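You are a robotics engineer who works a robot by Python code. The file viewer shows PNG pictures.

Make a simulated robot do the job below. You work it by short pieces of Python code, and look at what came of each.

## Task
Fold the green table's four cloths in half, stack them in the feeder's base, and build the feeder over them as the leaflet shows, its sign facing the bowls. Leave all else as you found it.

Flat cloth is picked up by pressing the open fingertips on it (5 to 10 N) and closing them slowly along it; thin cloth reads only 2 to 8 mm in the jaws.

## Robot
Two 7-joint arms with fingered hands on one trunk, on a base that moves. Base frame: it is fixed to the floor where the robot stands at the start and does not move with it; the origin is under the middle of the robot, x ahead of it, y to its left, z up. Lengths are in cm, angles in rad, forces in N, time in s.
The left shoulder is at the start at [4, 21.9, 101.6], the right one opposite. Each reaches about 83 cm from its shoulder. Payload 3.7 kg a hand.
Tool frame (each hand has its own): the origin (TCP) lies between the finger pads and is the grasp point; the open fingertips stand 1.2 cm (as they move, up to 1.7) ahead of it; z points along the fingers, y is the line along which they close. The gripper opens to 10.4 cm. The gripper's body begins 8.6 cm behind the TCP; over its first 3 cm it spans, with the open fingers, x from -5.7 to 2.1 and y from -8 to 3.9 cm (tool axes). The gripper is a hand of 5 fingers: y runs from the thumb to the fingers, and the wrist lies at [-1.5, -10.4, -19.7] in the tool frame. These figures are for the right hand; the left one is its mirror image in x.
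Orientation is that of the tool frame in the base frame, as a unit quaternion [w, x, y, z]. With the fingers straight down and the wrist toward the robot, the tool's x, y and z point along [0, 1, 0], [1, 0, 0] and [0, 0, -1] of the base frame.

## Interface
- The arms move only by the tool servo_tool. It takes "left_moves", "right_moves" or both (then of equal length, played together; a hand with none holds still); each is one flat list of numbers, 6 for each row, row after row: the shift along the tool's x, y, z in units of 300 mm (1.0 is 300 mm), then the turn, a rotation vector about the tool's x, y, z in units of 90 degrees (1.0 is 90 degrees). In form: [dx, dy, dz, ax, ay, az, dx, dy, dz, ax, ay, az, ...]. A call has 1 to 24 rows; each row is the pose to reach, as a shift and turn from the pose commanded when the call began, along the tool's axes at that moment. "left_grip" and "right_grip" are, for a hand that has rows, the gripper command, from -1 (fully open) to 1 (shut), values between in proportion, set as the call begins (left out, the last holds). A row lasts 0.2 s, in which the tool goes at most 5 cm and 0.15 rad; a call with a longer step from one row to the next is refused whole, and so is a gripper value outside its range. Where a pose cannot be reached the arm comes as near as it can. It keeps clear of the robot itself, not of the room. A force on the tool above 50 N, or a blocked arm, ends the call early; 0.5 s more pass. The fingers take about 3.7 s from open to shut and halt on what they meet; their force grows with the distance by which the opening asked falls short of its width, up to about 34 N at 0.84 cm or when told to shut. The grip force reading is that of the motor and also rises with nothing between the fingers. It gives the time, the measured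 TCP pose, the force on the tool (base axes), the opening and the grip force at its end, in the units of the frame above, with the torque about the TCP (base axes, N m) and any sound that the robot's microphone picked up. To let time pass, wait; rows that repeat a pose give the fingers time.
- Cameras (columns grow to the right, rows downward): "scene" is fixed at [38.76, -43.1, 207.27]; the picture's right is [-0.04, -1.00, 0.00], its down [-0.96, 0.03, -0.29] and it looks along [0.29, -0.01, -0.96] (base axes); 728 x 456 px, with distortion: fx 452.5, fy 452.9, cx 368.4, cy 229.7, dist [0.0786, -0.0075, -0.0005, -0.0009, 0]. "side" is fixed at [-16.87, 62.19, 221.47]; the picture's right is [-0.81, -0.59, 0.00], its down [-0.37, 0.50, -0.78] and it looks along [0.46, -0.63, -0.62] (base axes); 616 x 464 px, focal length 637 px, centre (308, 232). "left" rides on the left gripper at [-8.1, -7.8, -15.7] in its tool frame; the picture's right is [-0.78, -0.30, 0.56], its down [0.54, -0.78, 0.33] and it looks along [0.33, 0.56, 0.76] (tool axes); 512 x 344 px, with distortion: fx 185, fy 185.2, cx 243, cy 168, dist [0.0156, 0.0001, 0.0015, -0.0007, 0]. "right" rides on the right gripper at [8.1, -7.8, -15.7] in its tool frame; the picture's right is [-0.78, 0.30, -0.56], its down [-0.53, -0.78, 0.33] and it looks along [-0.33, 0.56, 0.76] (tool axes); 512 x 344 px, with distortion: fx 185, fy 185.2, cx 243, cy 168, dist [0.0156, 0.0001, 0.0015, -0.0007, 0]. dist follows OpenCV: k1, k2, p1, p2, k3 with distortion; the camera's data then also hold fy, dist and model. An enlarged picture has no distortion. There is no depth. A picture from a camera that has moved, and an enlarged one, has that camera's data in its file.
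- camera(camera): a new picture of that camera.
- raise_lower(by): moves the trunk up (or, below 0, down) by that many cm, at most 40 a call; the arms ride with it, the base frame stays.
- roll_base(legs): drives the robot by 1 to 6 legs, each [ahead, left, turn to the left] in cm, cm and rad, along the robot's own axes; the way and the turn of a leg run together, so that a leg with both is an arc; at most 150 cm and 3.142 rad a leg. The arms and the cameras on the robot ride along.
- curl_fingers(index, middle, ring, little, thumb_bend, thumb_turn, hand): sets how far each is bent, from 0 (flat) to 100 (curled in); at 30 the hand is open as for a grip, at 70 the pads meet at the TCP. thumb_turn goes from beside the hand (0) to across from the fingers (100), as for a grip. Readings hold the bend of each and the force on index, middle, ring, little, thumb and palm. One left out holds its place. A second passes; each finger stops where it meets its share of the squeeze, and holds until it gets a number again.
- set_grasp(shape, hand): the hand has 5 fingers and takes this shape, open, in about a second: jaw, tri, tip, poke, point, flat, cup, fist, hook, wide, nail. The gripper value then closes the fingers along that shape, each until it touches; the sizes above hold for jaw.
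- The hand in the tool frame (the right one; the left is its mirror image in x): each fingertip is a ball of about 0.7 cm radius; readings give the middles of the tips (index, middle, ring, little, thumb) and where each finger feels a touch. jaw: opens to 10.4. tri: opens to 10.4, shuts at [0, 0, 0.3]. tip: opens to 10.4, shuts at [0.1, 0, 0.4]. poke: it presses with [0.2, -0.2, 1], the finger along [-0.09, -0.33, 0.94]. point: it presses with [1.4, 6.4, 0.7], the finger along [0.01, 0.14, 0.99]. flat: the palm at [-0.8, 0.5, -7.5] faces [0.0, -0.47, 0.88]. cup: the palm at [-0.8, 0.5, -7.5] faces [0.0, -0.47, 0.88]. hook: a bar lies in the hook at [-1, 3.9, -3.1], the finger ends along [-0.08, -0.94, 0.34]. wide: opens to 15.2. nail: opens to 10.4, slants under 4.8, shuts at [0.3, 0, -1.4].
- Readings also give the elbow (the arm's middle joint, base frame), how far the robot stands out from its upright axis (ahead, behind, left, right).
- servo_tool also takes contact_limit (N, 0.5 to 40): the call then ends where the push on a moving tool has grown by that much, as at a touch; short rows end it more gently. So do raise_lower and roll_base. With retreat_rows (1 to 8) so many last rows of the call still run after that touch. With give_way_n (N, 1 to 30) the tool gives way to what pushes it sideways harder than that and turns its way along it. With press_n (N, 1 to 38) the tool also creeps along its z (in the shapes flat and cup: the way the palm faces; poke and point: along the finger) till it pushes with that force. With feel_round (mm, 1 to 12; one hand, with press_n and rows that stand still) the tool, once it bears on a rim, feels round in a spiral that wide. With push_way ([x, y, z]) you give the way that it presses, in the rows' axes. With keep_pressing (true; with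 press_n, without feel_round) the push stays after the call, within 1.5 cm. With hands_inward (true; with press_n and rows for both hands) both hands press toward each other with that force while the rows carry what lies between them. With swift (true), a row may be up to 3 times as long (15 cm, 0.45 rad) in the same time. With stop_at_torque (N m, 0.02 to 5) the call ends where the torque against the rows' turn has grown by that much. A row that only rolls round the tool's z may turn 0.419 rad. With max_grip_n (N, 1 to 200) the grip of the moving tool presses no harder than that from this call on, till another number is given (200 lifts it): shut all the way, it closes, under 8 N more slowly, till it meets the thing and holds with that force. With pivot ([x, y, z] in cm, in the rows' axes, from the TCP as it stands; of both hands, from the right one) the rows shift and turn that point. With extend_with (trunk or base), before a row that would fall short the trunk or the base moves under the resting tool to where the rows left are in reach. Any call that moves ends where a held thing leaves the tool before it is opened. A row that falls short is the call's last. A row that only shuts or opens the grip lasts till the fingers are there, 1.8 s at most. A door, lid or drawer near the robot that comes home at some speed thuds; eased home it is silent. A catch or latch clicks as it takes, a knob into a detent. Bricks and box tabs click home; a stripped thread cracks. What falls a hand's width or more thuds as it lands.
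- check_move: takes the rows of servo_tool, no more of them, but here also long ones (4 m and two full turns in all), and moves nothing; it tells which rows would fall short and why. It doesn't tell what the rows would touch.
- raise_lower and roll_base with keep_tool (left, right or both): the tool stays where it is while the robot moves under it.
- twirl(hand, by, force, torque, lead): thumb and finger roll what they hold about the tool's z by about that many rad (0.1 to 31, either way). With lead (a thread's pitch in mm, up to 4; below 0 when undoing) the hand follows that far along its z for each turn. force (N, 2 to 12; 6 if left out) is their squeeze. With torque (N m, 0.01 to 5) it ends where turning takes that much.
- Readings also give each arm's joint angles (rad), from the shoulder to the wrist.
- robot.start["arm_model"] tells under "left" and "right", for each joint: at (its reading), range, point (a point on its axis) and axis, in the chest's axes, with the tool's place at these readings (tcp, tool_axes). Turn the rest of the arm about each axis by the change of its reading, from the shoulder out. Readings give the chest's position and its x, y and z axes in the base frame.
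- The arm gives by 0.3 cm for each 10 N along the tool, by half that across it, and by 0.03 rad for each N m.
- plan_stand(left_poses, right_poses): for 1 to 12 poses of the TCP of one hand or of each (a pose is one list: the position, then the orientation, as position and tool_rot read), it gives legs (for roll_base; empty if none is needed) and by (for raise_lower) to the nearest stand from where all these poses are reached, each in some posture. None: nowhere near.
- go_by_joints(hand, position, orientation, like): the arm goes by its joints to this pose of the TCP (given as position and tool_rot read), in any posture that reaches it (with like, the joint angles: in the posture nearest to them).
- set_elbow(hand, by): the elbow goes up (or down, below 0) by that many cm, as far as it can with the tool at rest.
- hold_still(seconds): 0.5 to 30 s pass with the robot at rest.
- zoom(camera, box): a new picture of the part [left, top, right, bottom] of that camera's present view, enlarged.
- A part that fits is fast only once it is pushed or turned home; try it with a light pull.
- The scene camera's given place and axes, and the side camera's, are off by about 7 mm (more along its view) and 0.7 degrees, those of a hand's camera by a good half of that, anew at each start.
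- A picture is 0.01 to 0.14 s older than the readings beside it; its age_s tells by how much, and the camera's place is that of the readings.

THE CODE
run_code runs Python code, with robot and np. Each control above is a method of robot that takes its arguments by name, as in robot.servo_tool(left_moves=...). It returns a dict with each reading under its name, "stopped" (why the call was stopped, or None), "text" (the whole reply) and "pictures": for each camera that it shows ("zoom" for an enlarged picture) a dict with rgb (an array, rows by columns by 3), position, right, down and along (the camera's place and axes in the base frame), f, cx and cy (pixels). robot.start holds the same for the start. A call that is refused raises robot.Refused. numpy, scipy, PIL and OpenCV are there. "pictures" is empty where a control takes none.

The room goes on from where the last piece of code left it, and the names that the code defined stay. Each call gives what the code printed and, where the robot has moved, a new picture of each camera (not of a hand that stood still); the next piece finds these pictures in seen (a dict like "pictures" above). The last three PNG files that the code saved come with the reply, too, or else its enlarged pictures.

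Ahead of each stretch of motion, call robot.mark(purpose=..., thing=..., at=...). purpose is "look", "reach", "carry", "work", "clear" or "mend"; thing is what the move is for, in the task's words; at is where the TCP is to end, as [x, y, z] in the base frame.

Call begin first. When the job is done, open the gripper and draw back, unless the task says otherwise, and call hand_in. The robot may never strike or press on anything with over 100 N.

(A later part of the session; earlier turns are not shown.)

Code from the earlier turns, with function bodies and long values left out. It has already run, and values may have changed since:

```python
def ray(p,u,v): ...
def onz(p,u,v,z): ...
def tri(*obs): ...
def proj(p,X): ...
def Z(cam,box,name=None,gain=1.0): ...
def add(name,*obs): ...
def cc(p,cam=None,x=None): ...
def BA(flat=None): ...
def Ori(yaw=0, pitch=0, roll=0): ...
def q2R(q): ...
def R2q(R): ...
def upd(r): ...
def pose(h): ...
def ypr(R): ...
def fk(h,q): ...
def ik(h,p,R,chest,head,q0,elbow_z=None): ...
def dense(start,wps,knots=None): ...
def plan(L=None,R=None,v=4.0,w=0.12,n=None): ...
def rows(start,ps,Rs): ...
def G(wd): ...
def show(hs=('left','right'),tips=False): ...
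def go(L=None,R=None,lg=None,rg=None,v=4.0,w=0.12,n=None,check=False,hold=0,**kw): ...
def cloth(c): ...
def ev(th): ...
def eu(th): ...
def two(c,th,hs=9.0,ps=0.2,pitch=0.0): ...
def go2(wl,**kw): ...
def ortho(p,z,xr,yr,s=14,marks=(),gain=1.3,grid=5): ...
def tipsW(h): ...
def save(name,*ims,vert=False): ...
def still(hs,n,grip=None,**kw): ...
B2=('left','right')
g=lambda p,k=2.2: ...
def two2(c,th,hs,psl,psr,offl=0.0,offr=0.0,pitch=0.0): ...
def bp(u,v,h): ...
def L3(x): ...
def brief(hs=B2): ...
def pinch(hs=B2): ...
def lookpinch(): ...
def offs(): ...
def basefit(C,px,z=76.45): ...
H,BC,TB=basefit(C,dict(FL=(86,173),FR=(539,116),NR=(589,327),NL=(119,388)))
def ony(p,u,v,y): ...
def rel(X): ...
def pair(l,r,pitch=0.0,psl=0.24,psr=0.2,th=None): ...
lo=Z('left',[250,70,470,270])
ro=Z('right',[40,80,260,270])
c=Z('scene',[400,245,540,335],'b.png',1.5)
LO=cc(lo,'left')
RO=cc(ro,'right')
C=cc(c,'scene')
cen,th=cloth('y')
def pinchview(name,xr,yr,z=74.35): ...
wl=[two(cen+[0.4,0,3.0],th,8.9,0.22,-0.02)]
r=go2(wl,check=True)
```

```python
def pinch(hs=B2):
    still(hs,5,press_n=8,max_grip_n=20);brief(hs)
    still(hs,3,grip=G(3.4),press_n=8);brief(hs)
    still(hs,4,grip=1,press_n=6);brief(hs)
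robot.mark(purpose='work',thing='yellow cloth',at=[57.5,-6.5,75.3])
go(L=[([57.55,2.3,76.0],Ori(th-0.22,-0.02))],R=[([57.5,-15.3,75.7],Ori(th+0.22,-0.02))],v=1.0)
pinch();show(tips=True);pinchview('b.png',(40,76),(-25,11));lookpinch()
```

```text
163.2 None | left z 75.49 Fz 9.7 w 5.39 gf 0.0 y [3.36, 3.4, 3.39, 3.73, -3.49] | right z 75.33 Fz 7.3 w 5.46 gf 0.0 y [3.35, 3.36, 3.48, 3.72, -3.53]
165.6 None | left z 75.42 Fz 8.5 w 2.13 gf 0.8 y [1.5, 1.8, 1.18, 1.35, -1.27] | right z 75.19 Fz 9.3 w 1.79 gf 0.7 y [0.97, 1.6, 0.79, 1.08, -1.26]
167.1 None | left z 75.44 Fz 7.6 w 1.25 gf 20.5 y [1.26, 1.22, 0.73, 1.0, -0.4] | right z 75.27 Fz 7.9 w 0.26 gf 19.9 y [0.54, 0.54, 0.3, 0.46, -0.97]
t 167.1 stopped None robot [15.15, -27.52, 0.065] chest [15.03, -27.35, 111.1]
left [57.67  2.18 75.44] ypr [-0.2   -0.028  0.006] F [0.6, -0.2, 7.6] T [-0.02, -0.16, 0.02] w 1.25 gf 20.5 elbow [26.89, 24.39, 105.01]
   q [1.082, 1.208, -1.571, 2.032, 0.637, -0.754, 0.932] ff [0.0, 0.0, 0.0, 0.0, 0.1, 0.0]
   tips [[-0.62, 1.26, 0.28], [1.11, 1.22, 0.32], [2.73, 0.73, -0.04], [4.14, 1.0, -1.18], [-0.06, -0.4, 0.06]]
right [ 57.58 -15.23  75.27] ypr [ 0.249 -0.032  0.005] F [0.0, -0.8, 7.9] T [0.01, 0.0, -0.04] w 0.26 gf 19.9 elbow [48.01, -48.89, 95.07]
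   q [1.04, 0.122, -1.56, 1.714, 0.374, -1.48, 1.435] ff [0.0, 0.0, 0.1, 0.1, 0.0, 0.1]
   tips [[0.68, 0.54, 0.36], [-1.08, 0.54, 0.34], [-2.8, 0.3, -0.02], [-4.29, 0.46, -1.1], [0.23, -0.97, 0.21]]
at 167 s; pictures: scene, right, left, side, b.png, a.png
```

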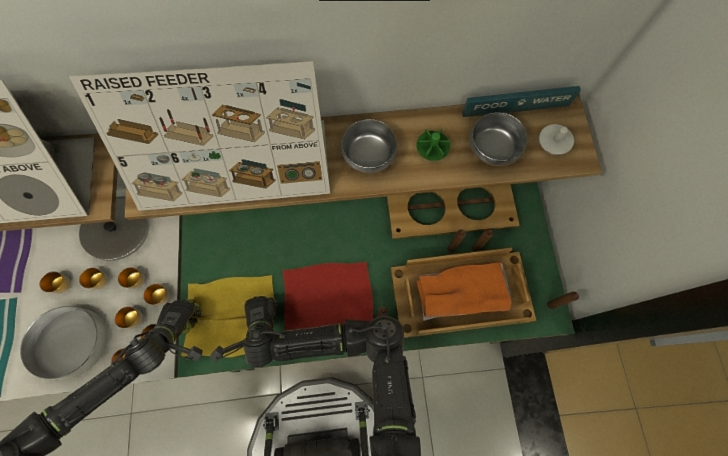

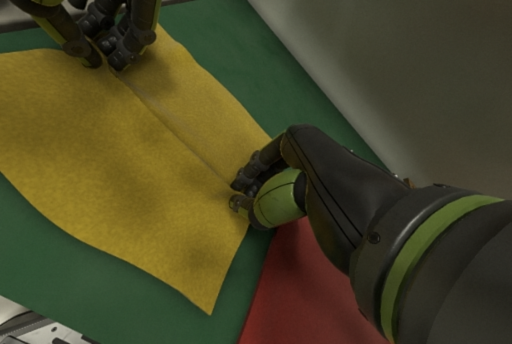

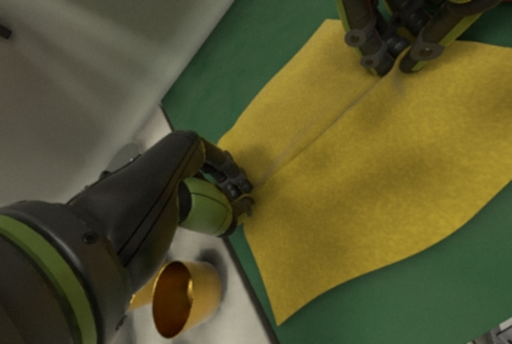

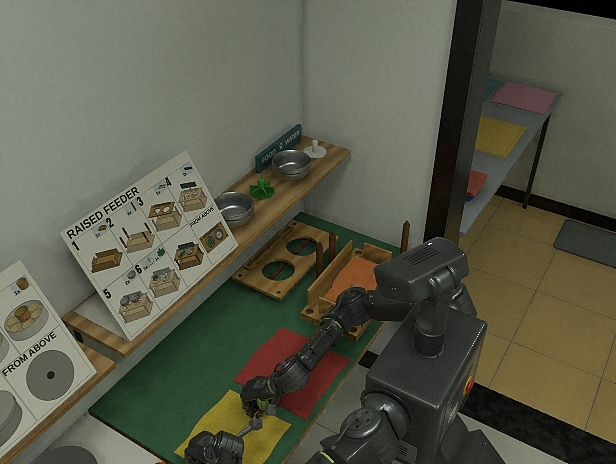

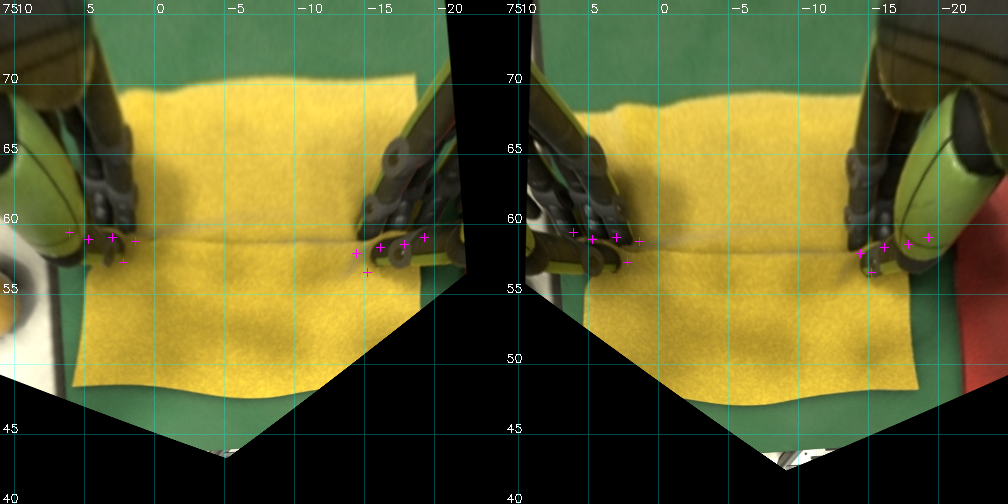

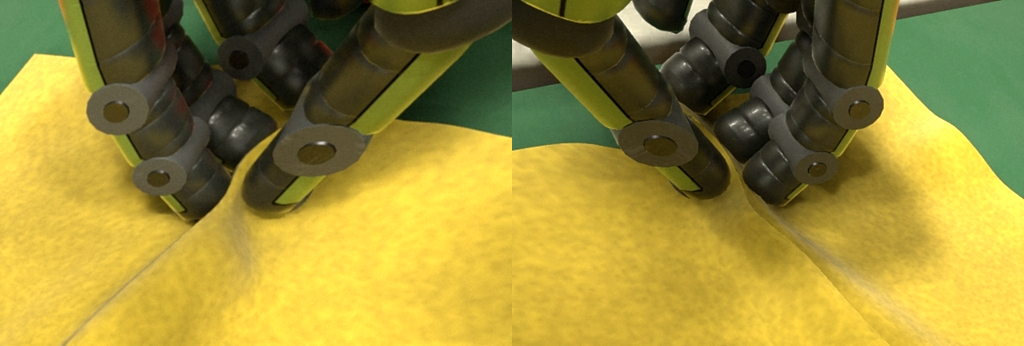

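```python
o=offs();K=dict(hs=8.7,psl=0.22,psr=0.22,offl=o['left'],offr=o['right']);print(K)
robot.mark(purpose='work',thing='yellow cloth',at=[63,-14,97])
wl=[two2([57.8,-6.5,80],0.0,**K),two2([59,-7.5,88],0.03,**K),two2([63,-14,97.5],0.065,**K)]
r=go2(wl,check=True)
if 'every row' in r['text']:
    go2(wl,v=3);show(tips=True)
sa=Z('side',[190,310,300,410],'c.png',1.8)
```

```text
{'hs': 8.7, 'psl': 0.22, 'psr': 0.22, 'offl': 0.42, 'offr': -0.21499999999999997}
9 rows; every row is in reach
left fingertips at the last pose, as now bent (base frame): [[63.2, -5.7, 96.8], [63.5, -4.1, 96.8], [63.3, -2.5, 97.1], [63.7, -1.0, 98.3], [61.6, -5.0, 97.1]]
right fingertips at the last pose, as now bent (base frame): [[64.2, -21.8, 96.6], [64.5, -23.5, 96.7], [64.6, -25.3, 97.0], [65.2, -26.7, 98.2], [62.8, -22.7, 96.8]]
t 170.1 stopped None robot [15.15, -27.51, 0.065] chest [15.23, -27.33, 111.02]
left [62.11 -5.06 97.13] ypr [-0.153  0.004 -0.007] F [-0.9, 0.1, -0.1] T [-0.03, -0.13, 0.0] w 0.46 gf 19.9 elbow [34.8, 21.19, 111.41]
   q [1.564, 0.981, -1.356, 2.053, 1.183, -1.326, 0.873] ff [0.0, 0.0, 0.1, 0.0, 0.0, 0.0]
   tips [[-0.46, 1.11, 0.44], [1.12, 1.06, 0.35], [2.63, 0.4, -0.06], [4.32, 0.64, -1.16], [-0.04, -0.55, 0.09]]
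right [ 63.87 -22.63  97.05] ypr [ 0.281  0.012 -0.001] F [-0.2, 0.3, -0.2] T [-0.03, -0.04, -0.04] w 0.0 gf 20.8 elbow [51.58, -54.11, 106.08]
   q [1.382, 0.288, -1.157, 1.82, 0.864, -1.712, 1.1] ff [0.1, 0.0, 0.0, 0.0, 0.0, 0.0]
   tips [[0.67, 0.62, 0.53], [-1.01, 0.26, 0.29], [-2.72, -0.03, 0.02], [-4.33, 0.1, -1.19], [0.23, -0.97, 0.21]]
at 170 s; pictures: scene, right, left, side, c.png
```

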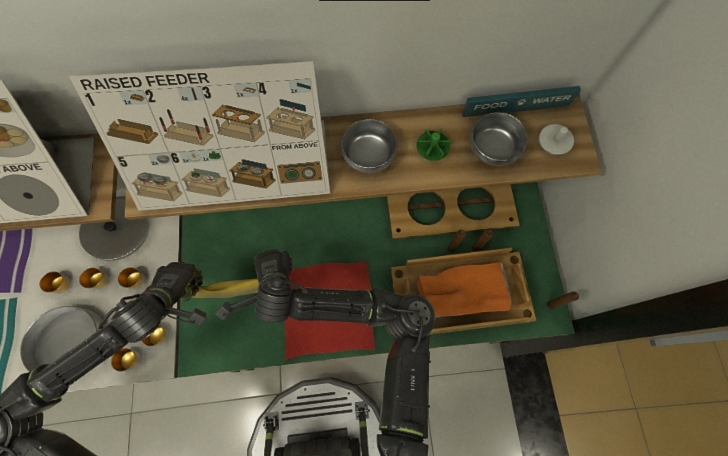

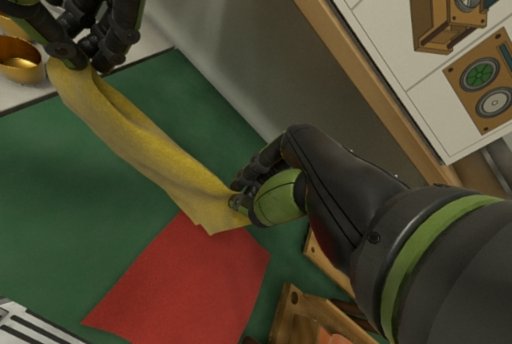

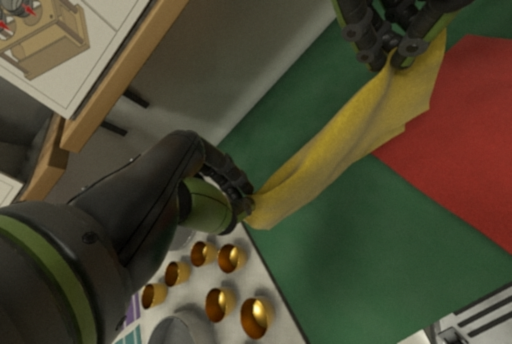

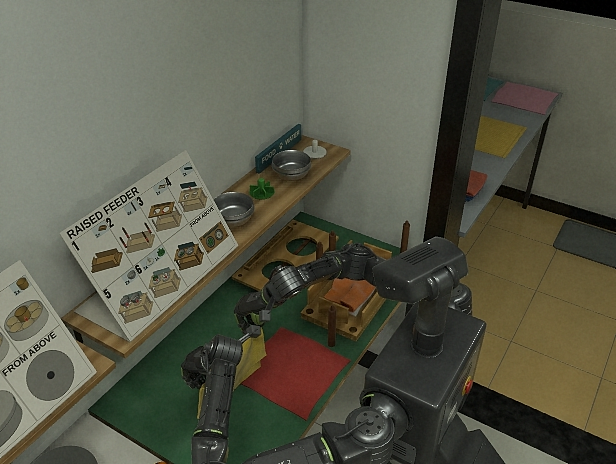

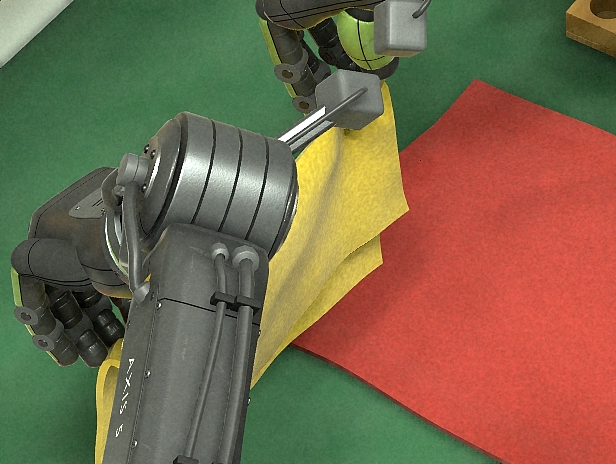

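```python
SA=cc(sa,'side');Ls=cc(seen['left'],'left');Rs=cc(seen['right'],'right')
pr=tipsW('right')[[0,1,4]].mean(0);pl=tipsW('left')[[0,1,4]].mean(0);print(pl,pr)
X,e=tri((SA,409,210),(Ls,429,110),(Rs,210,235));print('near R',X-pr,e)
X,e=tri((SA,383,262),(Ls,406,130),(Rs,196,225));print('far R',X-pr,e)
sb=Z('side',[180,365,250,440],'c.png',1.8)
a=Z('left',[230,150,340,260]);b=Z('right',[30,40,140,150]);save('a.png',g(a,1.8),g(b,1.8))
```

```text
[62.674 -4.94  96.833] [ 63.848 -22.675  96.707]
near R [-1.911 -2.898 -9.638] [0.2, 0.31, 0.18]
far R [ -1.112  -1.283 -13.233] [0.24, 0.47, 0.26]
at 172 s; pictures: c.png, a.png
```

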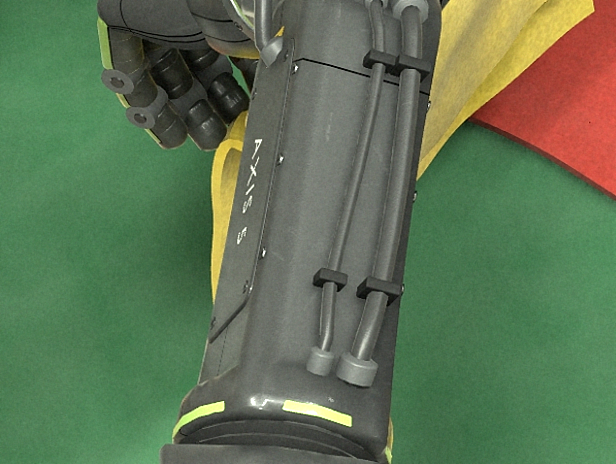

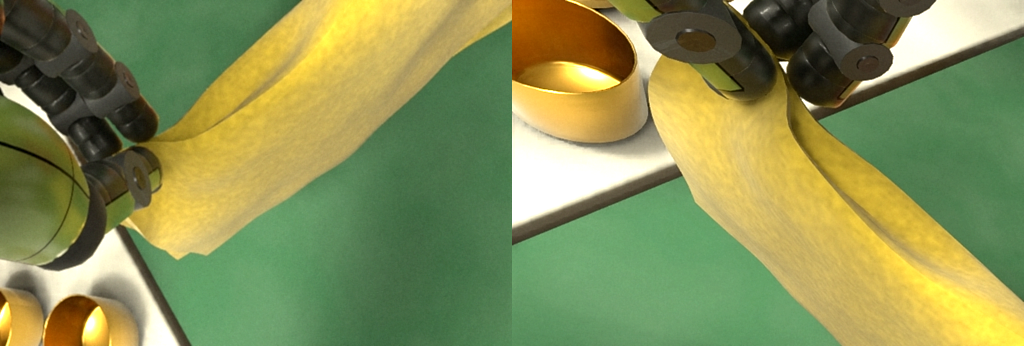

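```python
robot.mark(purpose='carry',thing='yellow cloth',at=L3(bp(4,0,5)))
r=upd(robot.roll_base(legs=[[1.2,-17.5,0]]));show()
K=dict(hs=8.75,psl=0.24,psr=0.2,offl=offs()['left'],offr=offs()['right'])
carry=[two2([65,-46,100.5],TB,**K),two2([62.5,-62,101],TB,**K),pair((-3.3,8.7,21),(-3.3,-8.7,21.5)),pair((-3.4,8.7,16.5),(-3.4,-8.7,18))]
land=[pair((-3.4,8.7,12.3),(-3.4,-8.7,13.0))]
r=go2(carry+land,check=True)
if 'every row' in r['text']:
    go2(carry,v=3.8);go2(land,v=1.2);show()
sa=Z('side',[300,240,390,330],'c.png',1.8)
c=Z('scene',[380,230,560,345],'b.png',1.5)
```

```text
t 174.5 stopped None robot [17.63, -45.15, 0.069] chest [17.7, -45.07, 111.03]
left [ 64.6  -22.83  97.11] ypr [-0.153  0.004 -0.007] F [-1.1, 0.1, -0.2] T [-0.03, -0.16, 0.01] w 0.46 gf 20.2 elbow [37.3, 3.49, 111.39]
   q [1.564, 0.981, -1.356, 2.053, 1.182, -1.325, 0.871] ff [0.1, 0.0, 0.0, 0.0, 0.1, 0.0]
right [ 66.32 -40.37  97.03] ypr [ 0.278  0.012 -0.001] F [0.2, 0.3, -0.2] T [-0.02, 0.02, -0.02] w 0.0 gf 19.6 elbow [53.99, -71.79, 106.1]
   q [1.382, 0.288, -1.157, 1.82, 0.862, -1.712, 1.101] ff [0.0, 0.1, 0.0, 0.0, 0.0, 0.1]
19 rows; every row is in reach
left fingertips at the last pose, as now bent (base frame): [[58.7, -64.4, 88.6], [58.8, -62.8, 88.6], [58.5, -61.2, 89.0], [58.9, -59.6, 90.2], [57.2, -63.7, 88.9]]
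right fingertips at the last pose, as now bent (base frame): [[60.3, -80.3, 89.2], [60.5, -82.0, 89.4], [60.7, -83.8, 89.7], [61.2, -85.2, 90.9], [58.9, -81.2, 89.5]]
t 181.1 stopped None robot [17.62, -45.15, 0.071] chest [17.6, -45.49, 111.06]
left [ 57.74 -63.86  89.04] ypr [-0.147 -0.    -0.003] F [-0.9, 0.0, 0.6] T [0.01, -0.09, 0.01] w 0.46 gf 20.1 elbow [50.59, -31.32, 110.19]
   q [1.543, -0.271, -1.62, 1.541, 0.897, -1.546, 1.62] ff [0.0, 0.1, 0.0, 0.0, 0.0, 0.0]
right [ 59.86 -81.13  89.74] ypr [ 0.294  0.    -0.003] F [-0.2, 0.2, 0.0] T [-0.02, -0.03, -0.04] w 0.0 gf 20.2 elbow [24.19, -98.39, 113.19]
   q [0.915, 1.691, -1.016, 2.14, 1.374, -0.831, 0.333] ff [0.0, 0.0, 0.1, 0.0, 0.0, 0.0]
at 181 s; pictures: scene, right, left, side, c.png, b.png
```

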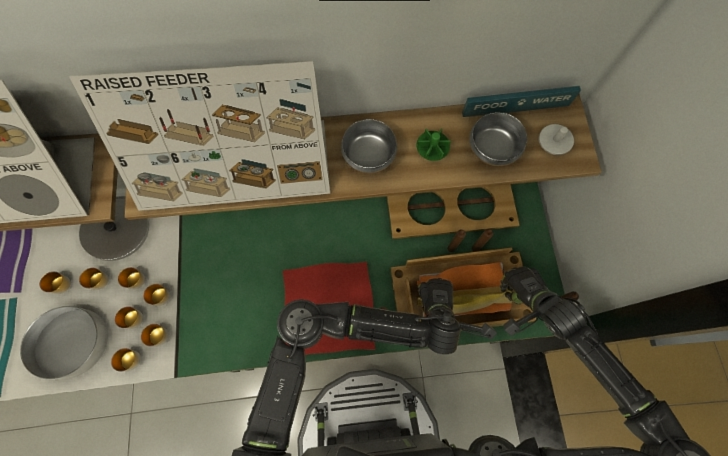

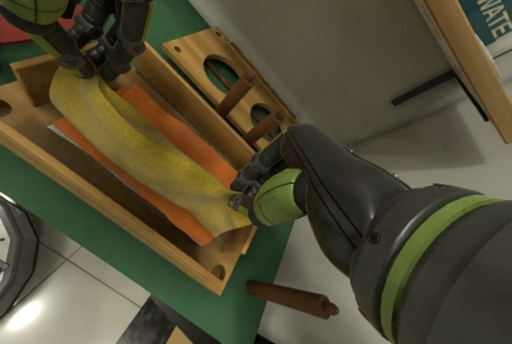

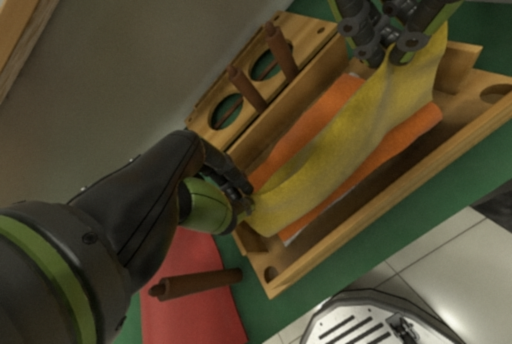

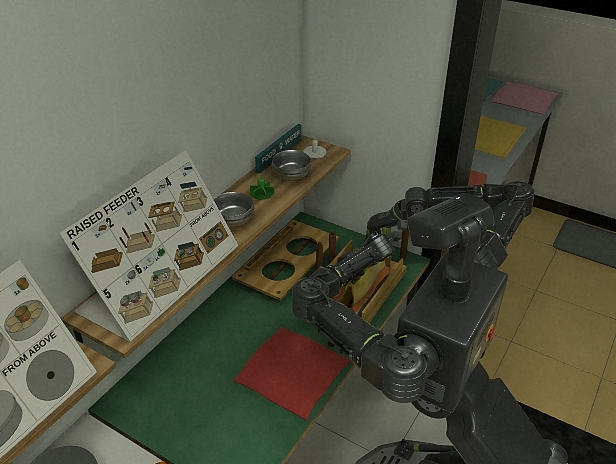

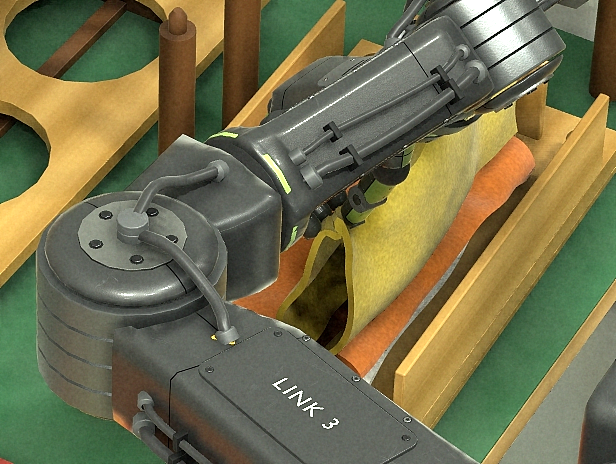

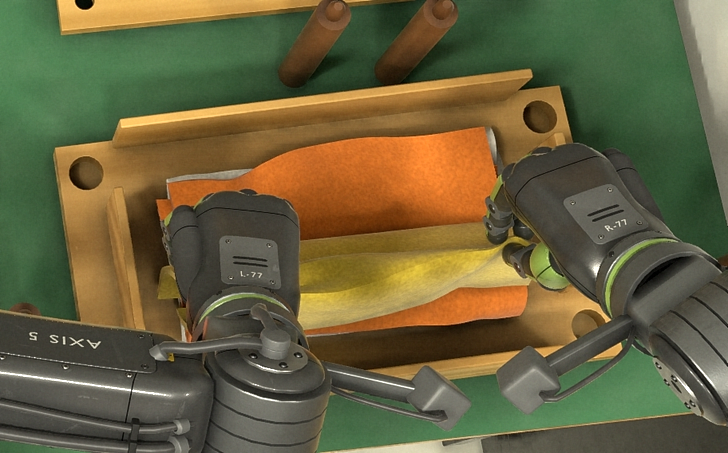

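```python
a=Z('left',[360,40,480,160]);b=Z('right',[160,160,280,280]);a2=Z('left',[220,160,340,280]);b2=Z('right',[30,50,150,170])
save('a.png',np.hstack([g(a,2),g(b,2)]),np.hstack([g(a2,2),g(b2,2)]),vert=True)
sa=Z('side',[330,275,375,320],'c.png',1.9)
```

```text
at 182 s; pictures: a.png, c.png
```

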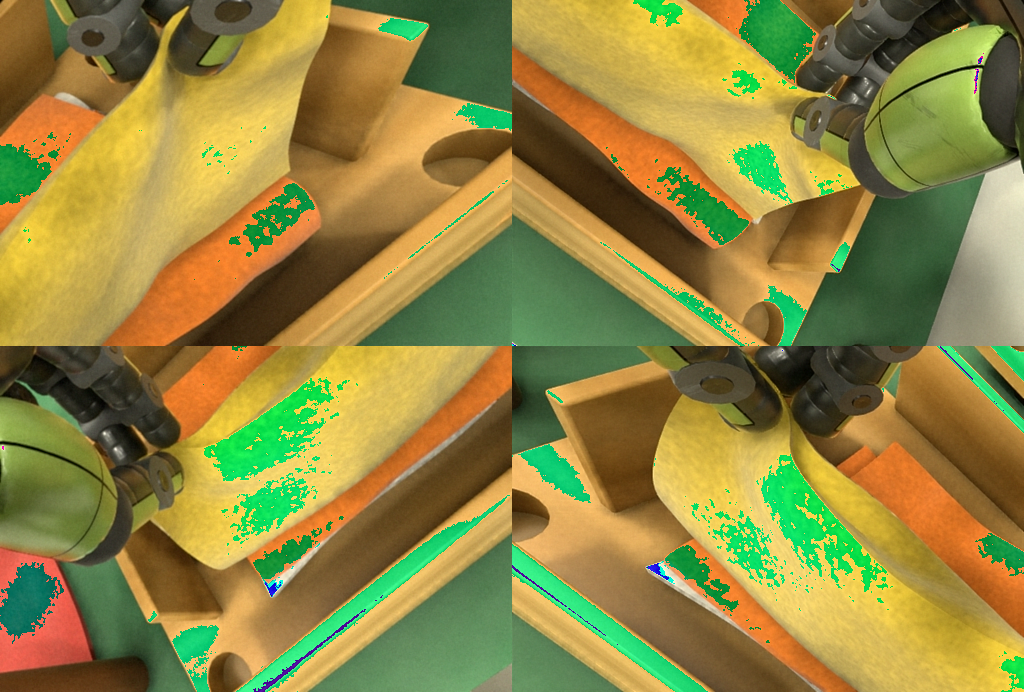

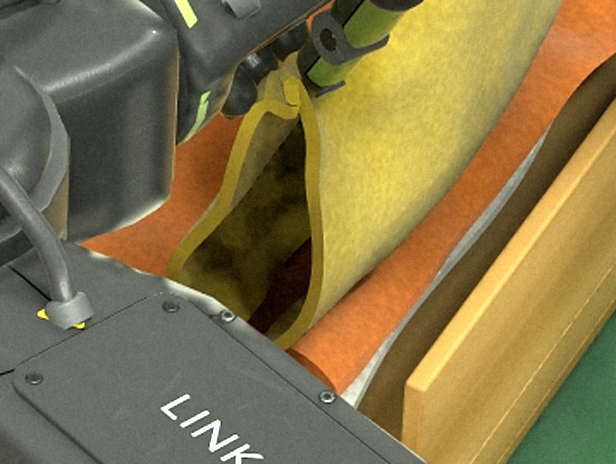

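```python
def g(p,k=2.0): return np.clip(p['rgb'].astype(float)*k,0,255).astype(np.uint8)
wl=[pair((-4.8,8.7,14.6),(-3.7,-8.7,13.3)),pair((-3.5,8.7,13.8),(-2.7,-8.7,13.0)),pair((-0.8,8.7,12.7),(-0.4,-8.7,11.8)),pair((2,8.7,10.4),(2.0,-8.7,9.6)),pair((3.9,8.7,7.6),(3.5,-8.7,7.2)),pair((4.6,8.7,5.8),(4.0,-8.7,5.9))]
r=go2(wl,check=True)
if 'every row' in r['text']:
    go2(wl,v=1.3);show()
sa=Z('side',[300,240,390,330],'c.png',1.8)
c=Z('scene',[380,230,560,345],'b.png',1.5)
save('a.png',*([ortho(cc(robot.camera(camera=h)['pictures'][h],h),79.6,(48,76),(-93,-51),s=13,gain=1.8) for h in('left','right')]))
```

```text
6 rows; every row is in reach
left fingertips at the last pose, as now bent (base frame): [[66.7, -63.8, 82.1], [66.8, -62.2, 82.1], [66.5, -60.5, 82.5], [66.9, -58.9, 83.7], [65.2, -63.0, 82.4]]
right fingertips at the last pose, as now bent (base frame): [[67.6, -79.6, 82.1], [67.8, -81.3, 82.3], [68.1, -83.1, 82.6], [68.6, -84.6, 83.8], [66.2, -80.5, 82.4]]
t 185.4 stopped None robot [17.62, -45.15, 0.071] chest [17.66, -45.46, 111.11]
left [ 65.76 -63.09  82.51] ypr [-0.147  0.001 -0.007] F [-0.9, -0.1, 0.3] T [0.01, -0.11, 0.03] w 0.46 gf 20.3 elbow [49.91, -30.89, 104.2]
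   q [1.342, -0.257, -1.607, 1.251, 0.719, -1.363, 1.386] ff [0.1, 0.0, 0.0, 0.0, 0.0, 0.0]
right [ 67.28 -80.42  82.62] ypr [ 0.287  0.002 -0.001] F [0.0, 0.2, 0.2] T [-0.02, -0.01, -0.04] w 0.0 gf 19.5 elbow [31.4, -97.09, 106.99]
   q [0.848, 1.391, -1.04, 1.859, 1.206, -0.81, 0.321] ff [0.0, 0.0, 0.0, 0.1, 0.1, 0.1]
at 185 s; pictures: scene, right, left, side, c.png, b.png, a.png
```

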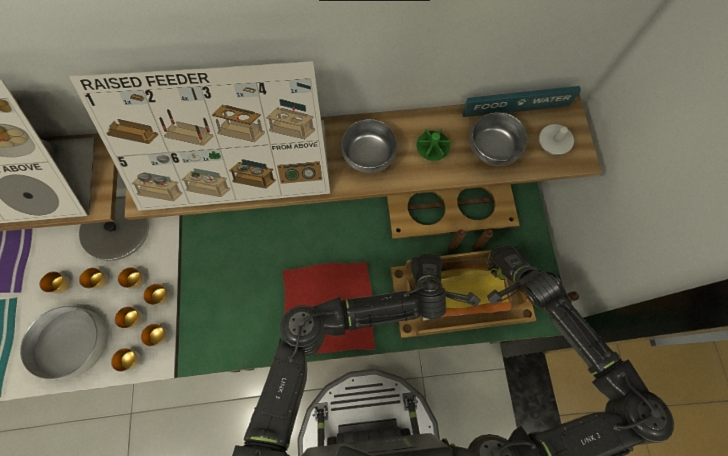

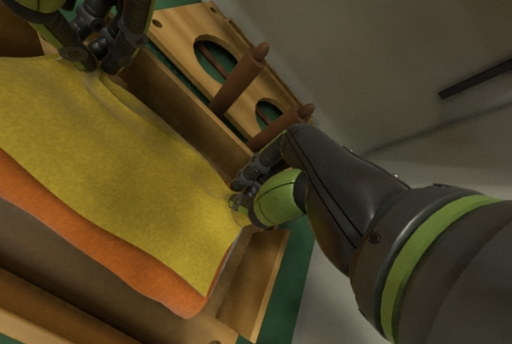

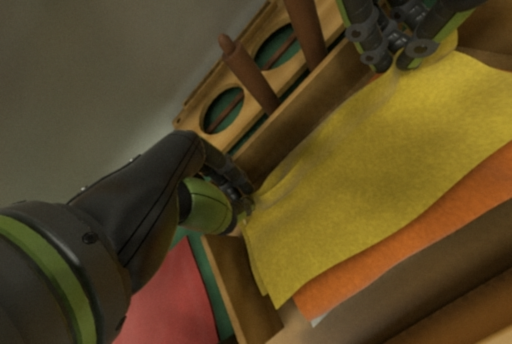

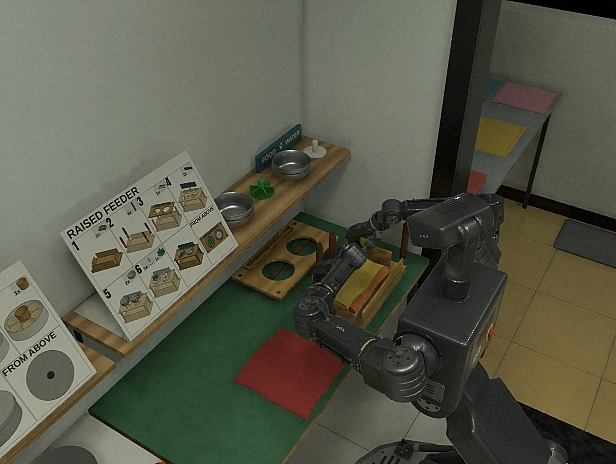

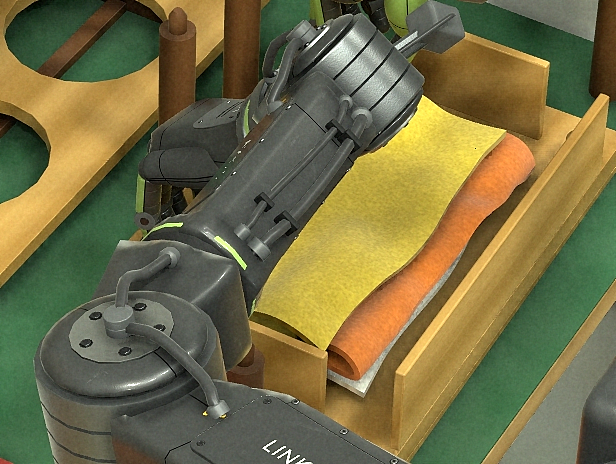

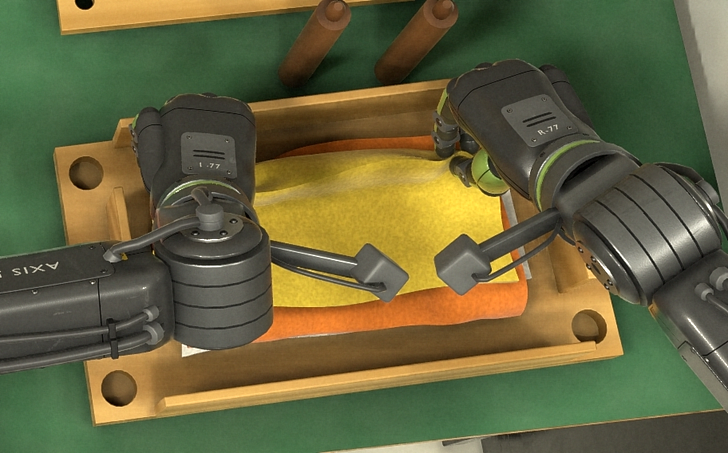

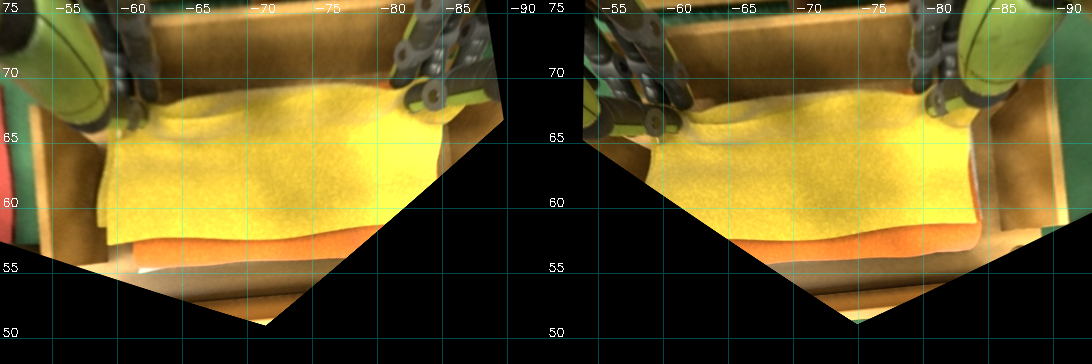

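```python
robot.mark(purpose='clear',thing='yellow cloth',at=L3(bp(2,0,17)))
pl,Rl=pose('left');pr,Rr=pose('right');u=eu(TB)
go(L=[(pl+[0,0,0.3],Rl)],R=[(pr+[0,0,0.3],Rr)],lg=G(2.3),rg=G(2.3),n=3);brief()
go(L=[(pl+0.6*u+[0,0,3],Rl),(bp(1,9,17),Ori(TB-0.22))],R=[(pr+0.6*u+[0,0,3],Rr),(bp(1,-8.8,17),Ori(TB+0.22))],v=2.5);show()
lo=Z('left',[250,70,470,270]);ro=Z('right',[40,80,260,270]);save('c.png',g(lo,1.8),g(ro,1.8))
save('a.png',*([ortho(cc(robot.camera(camera=h)['pictures'][h],h),79.8,(48,76),(-93,-51),s=13,gain=1.6) for h in('left','right')]))
```

```text
187.1 None | left z 82.75 Fz 0.1 w 2.3 gf 0.1 y [1.93, 1.89, 1.91, 2.03, -1.98] | right z 82.91 Fz 0.3 w 2.34 gf 0.1 y [1.8, 1.92, 1.87, 2.13, -1.96]
t 189.0 stopped None robot [17.62, -45.15, 0.071] chest [17.63, -45.49, 111.0]
left [ 62.45 -63.21  93.49] ypr [-0.129  0.002  0.004] F [-1.2, 0.2, 0.1] T [-0.04, -0.16, 0.01] w 2.3 gf 0.0 elbow [50.7, -30.91, 111.51]
   q [1.583, -0.258, -1.506, 1.401, 0.929, -1.557, 1.443] ff [0.0, 0.0, 0.1, 0.0, 0.0, 0.1]
right [ 64.   -80.84  93.5 ] ypr [ 0.314 -0.003 -0.   ] F [0.0, 0.1, 0.1] T [-0.02, -0.01, -0.02] w 2.34 gf 0.0 elbow [28.11, -98.08, 110.7]
   q [0.986, 1.538, -0.894, 1.998, 1.442, -1.033, 0.248] ff [0.1, 0.0, 0.1, 0.0, 0.1, 0.0]
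at 189 s; pictures: scene, right, left, side, c.png, a.png
```

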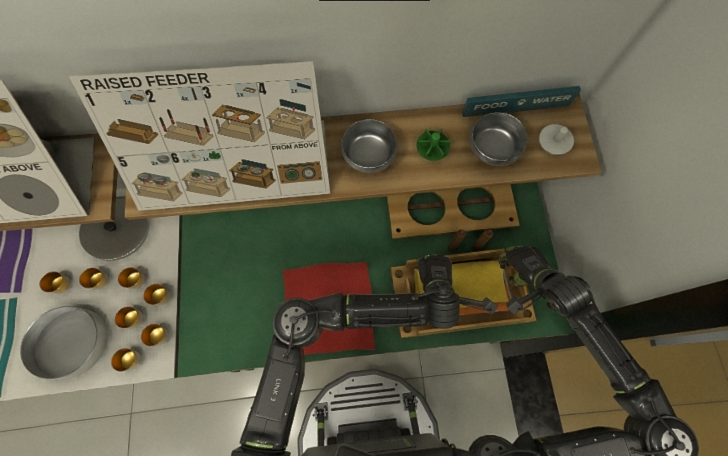

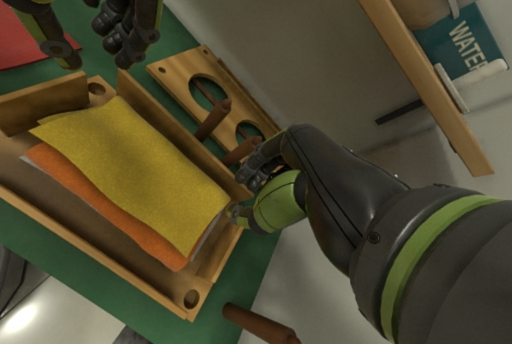

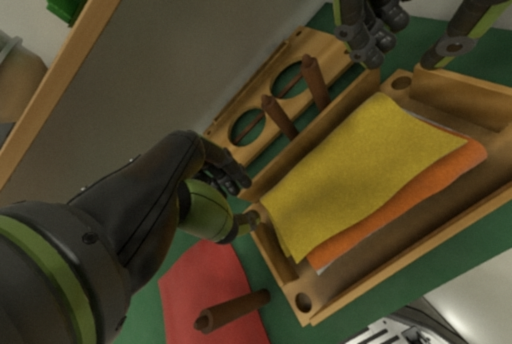

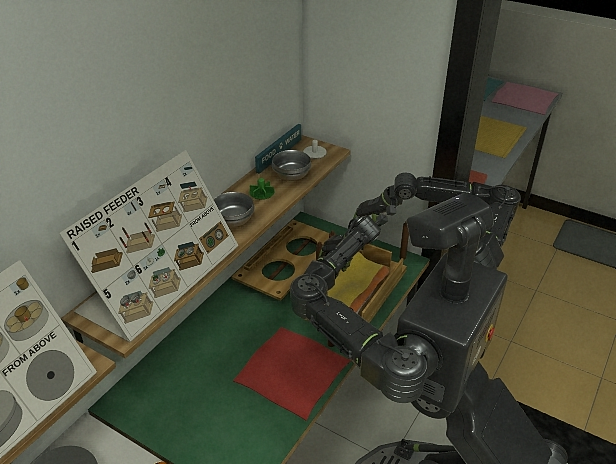

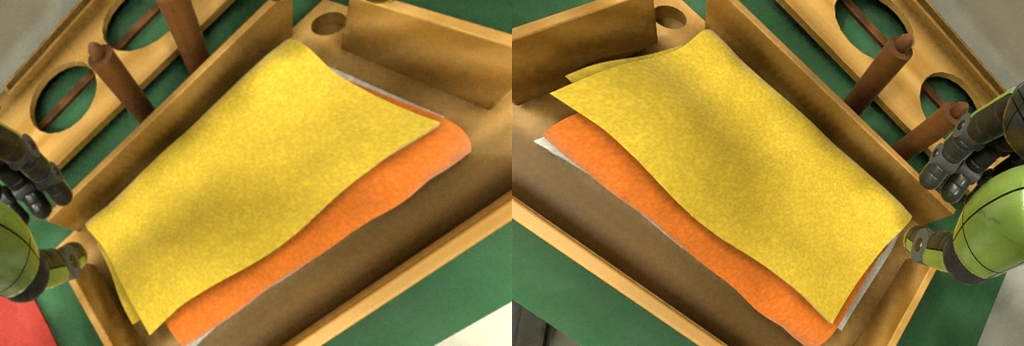

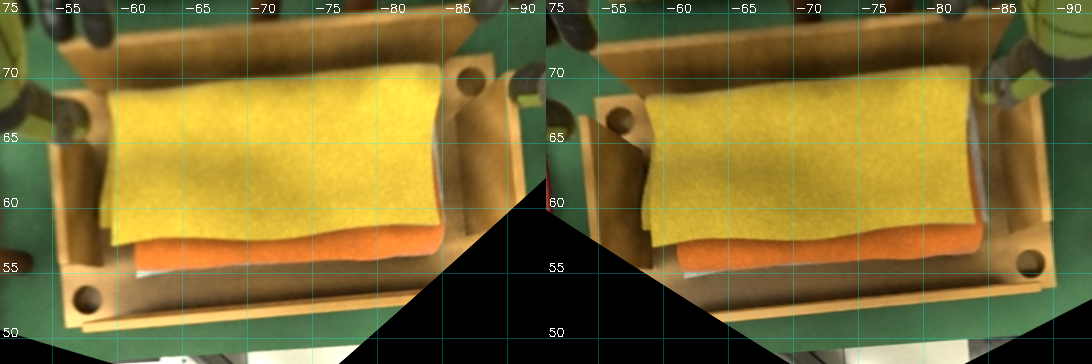

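```python
cen,th=cloth('r');pt=-0.012
pl0=cen+8.8*ev(th)+0.25*eu(th);pl0[2]=0
robot.mark(purpose='reach',thing='red cloth',at=L3(pl0+[0,0,75.6]))
Rl=Ori(th-0.22,pt);Rr=Ori(th+0.22,pt)
Lw=[([63,-54,97],Rl),([61.5,-36,94],Rl),(pl0+[0,0,81],Rl),(pl0+[0,0,76.1],Rl)]
Rw=[([64.5,-72,97],Rr),([63,-56,98],Rr),([61,-46,97],Rr),([60.5,-43,96],Rr)]
r=go(L=Lw,R=Rw,check=True)
if 'every row' in r['text']:
    go(L=Lw,R=Rw,lg=G(5.4),rg=G(5.4),v=4.5);show()
    pinchview('a.png',(42,78),(-52,-16))
```

```text
17 rows; every row is in reach
left fingertips at the last pose, as now bent (base frame): [[60.8, -26.0, 75.6], [61.0, -24.3, 75.6], [61.3, -22.7, 76.0], [61.7, -21.2, 77.2], [57.0, -24.8, 75.7]]
right fingertips at the last pose, as now bent (base frame): [[62.0, -42.0, 95.6], [62.6, -43.6, 95.6], [63.1, -45.2, 96.0], [63.7, -46.6, 97.2], [58.5, -43.6, 95.7]]
t 193.1 stopped None robot [17.62, -45.15, 0.071] chest [17.67, -45.06, 110.97]
left [ 59.02 -25.11  76.05] ypr [-0.147 -0.01  -0.006] F [-1.0, 0.4, 0.2] T [-0.06, -0.12, -0.01] w 5.38 gf 0.1 elbow [35.9, 3.3, 103.39]
   q [1.182, 0.977, -1.689, 2.155, 0.49, -1.052, 1.278] ff [0.0, 0.0, 0.0, 0.0, 0.0, 0.1]
right [ 60.47 -43.06  96.03] ypr [ 0.289 -0.012  0.004] F [-0.2, 0.0, 0.1] T [-0.01, -0.02, -0.02] w 5.3 gf 0.0 elbow [53.11, -74.91, 105.01]
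   q [1.344, 0.387, -1.168, 2.105, 0.873, -1.792, 1.244] ff [0.0, 0.0, 0.0, 0.1, 0.0, 0.0]
at 193 s; pictures: scene, right, left, side, a.png
```

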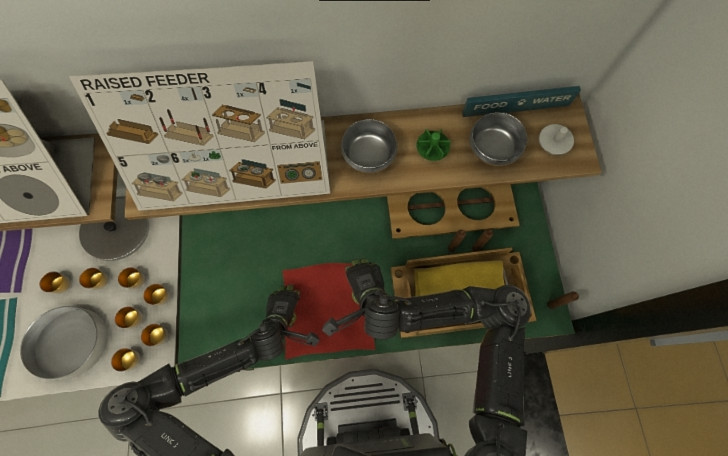

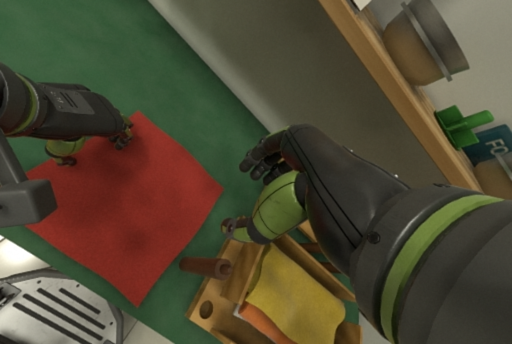

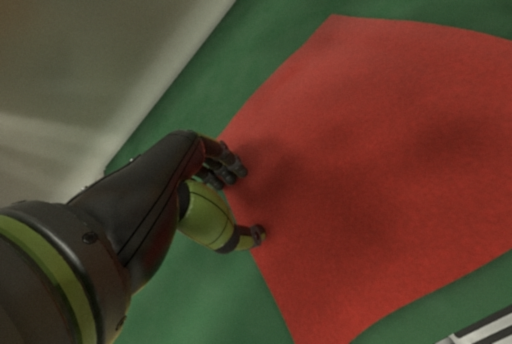

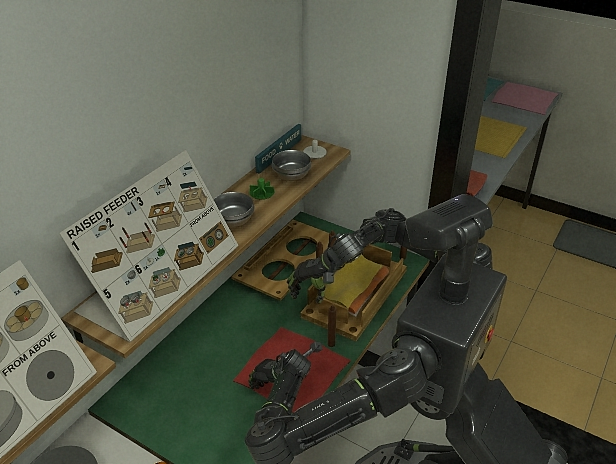

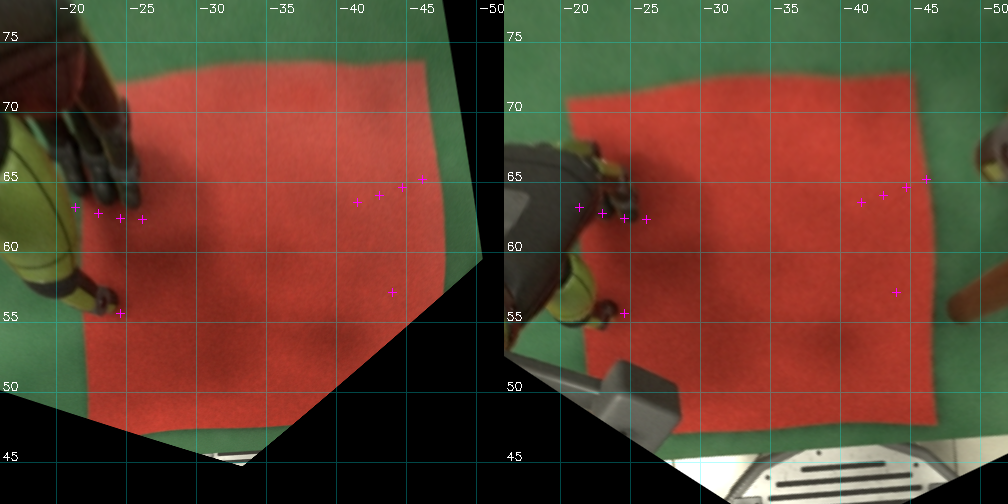

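```python
robot.mark(purpose='work',thing='red cloth',at=[58.6,-18.6,75.5])
still(('left',),5,press_n=7);brief()
pl,_=pose('left');pl=pl+[0,0,-0.2]
Lw=[(pl+3.0*ev(th),Rl),(pl+5.6*ev(th),Rl),(pl+6.5*ev(th),Rl)]
Rw=[([60.1,-39,91],Rr),([59.8,-36.8,84],Rr),([59.65,-36.3,77.2],Rr)]
r=go(L=Lw,R=Rw,check=True)
if 'every row' in r['text']:
    go(L=Lw,R=Rw,v=2.2);show(tips=True)
    pinchview('a.png',(42,78),(-46,-10))
```

```text
194.6 None | left z 75.5 Fz 7.0 w 5.36 gf 0.1 y [3.42, 3.29, 3.45, 3.61, -3.43] | right z 96.04 Fz 0.0 w 5.3 gf 0.0 y [3.39, 3.43, 3.51, 3.68, -3.48]
8 rows; every row is in reach
left fingertips at the last pose, as now bent (base frame): [[61.9, -19.8, 74.6], [62.1, -18.1, 74.6], [62.4, -16.5, 75.0], [62.8, -15.0, 76.3], [55.1, -18.1, 74.7]]
right fingertips at the last pose, as now bent (base frame): [[62.7, -34.8, 76.8], [63.2, -36.4, 76.8], [63.8, -38.0, 77.1], [64.3, -39.4, 78.4], [56.3, -37.3, 76.8]]
t 197.5 stopped None robot [17.62, -45.15, 0.071] chest [17.55, -45.13, 111.0]
left [ 58.75 -19.02  75.5 ] ypr [-0.164 -0.017 -0.004] F [-0.2, -4.7, 8.0] T [-0.04, -0.14, 0.03] w 5.36 gf 0.2 elbow [31.3, 5.99, 105.08]
   q [1.169, 1.152, -1.691, 2.121, 0.534, -0.859, 1.134] ff [0.1, 0.0, 0.1, 0.1, 0.0, 0.0]
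   tips [[-0.75, 3.43, 0.43], [1.2, 3.41, 0.4], [2.65, 3.45, 0.0], [4.33, 3.61, -1.09], [0.03, -3.43, 0.25]]
right [ 59.57 -36.36  77.15] ypr [ 0.284 -0.01  -0.003] F [-0.2, 0.0, 0.2] T [0.0, -0.01, -0.01] w 5.3 gf 0.1 elbow [50.79, -70.1, 95.89]
   q [1.065, 0.23, -1.525, 1.852, 0.435, -1.51, 1.381] ff [0.0, 0.0, 0.1, 0.1, 0.0, 0.0]
   tips [[0.62, 3.39, 0.41], [-1.06, 3.43, 0.41], [-2.75, 3.51, 0.13], [-4.28, 3.68, -1.15], [0.03, -3.48, 0.19]]
at 198 s; pictures: scene, right, left, side, a.png
```

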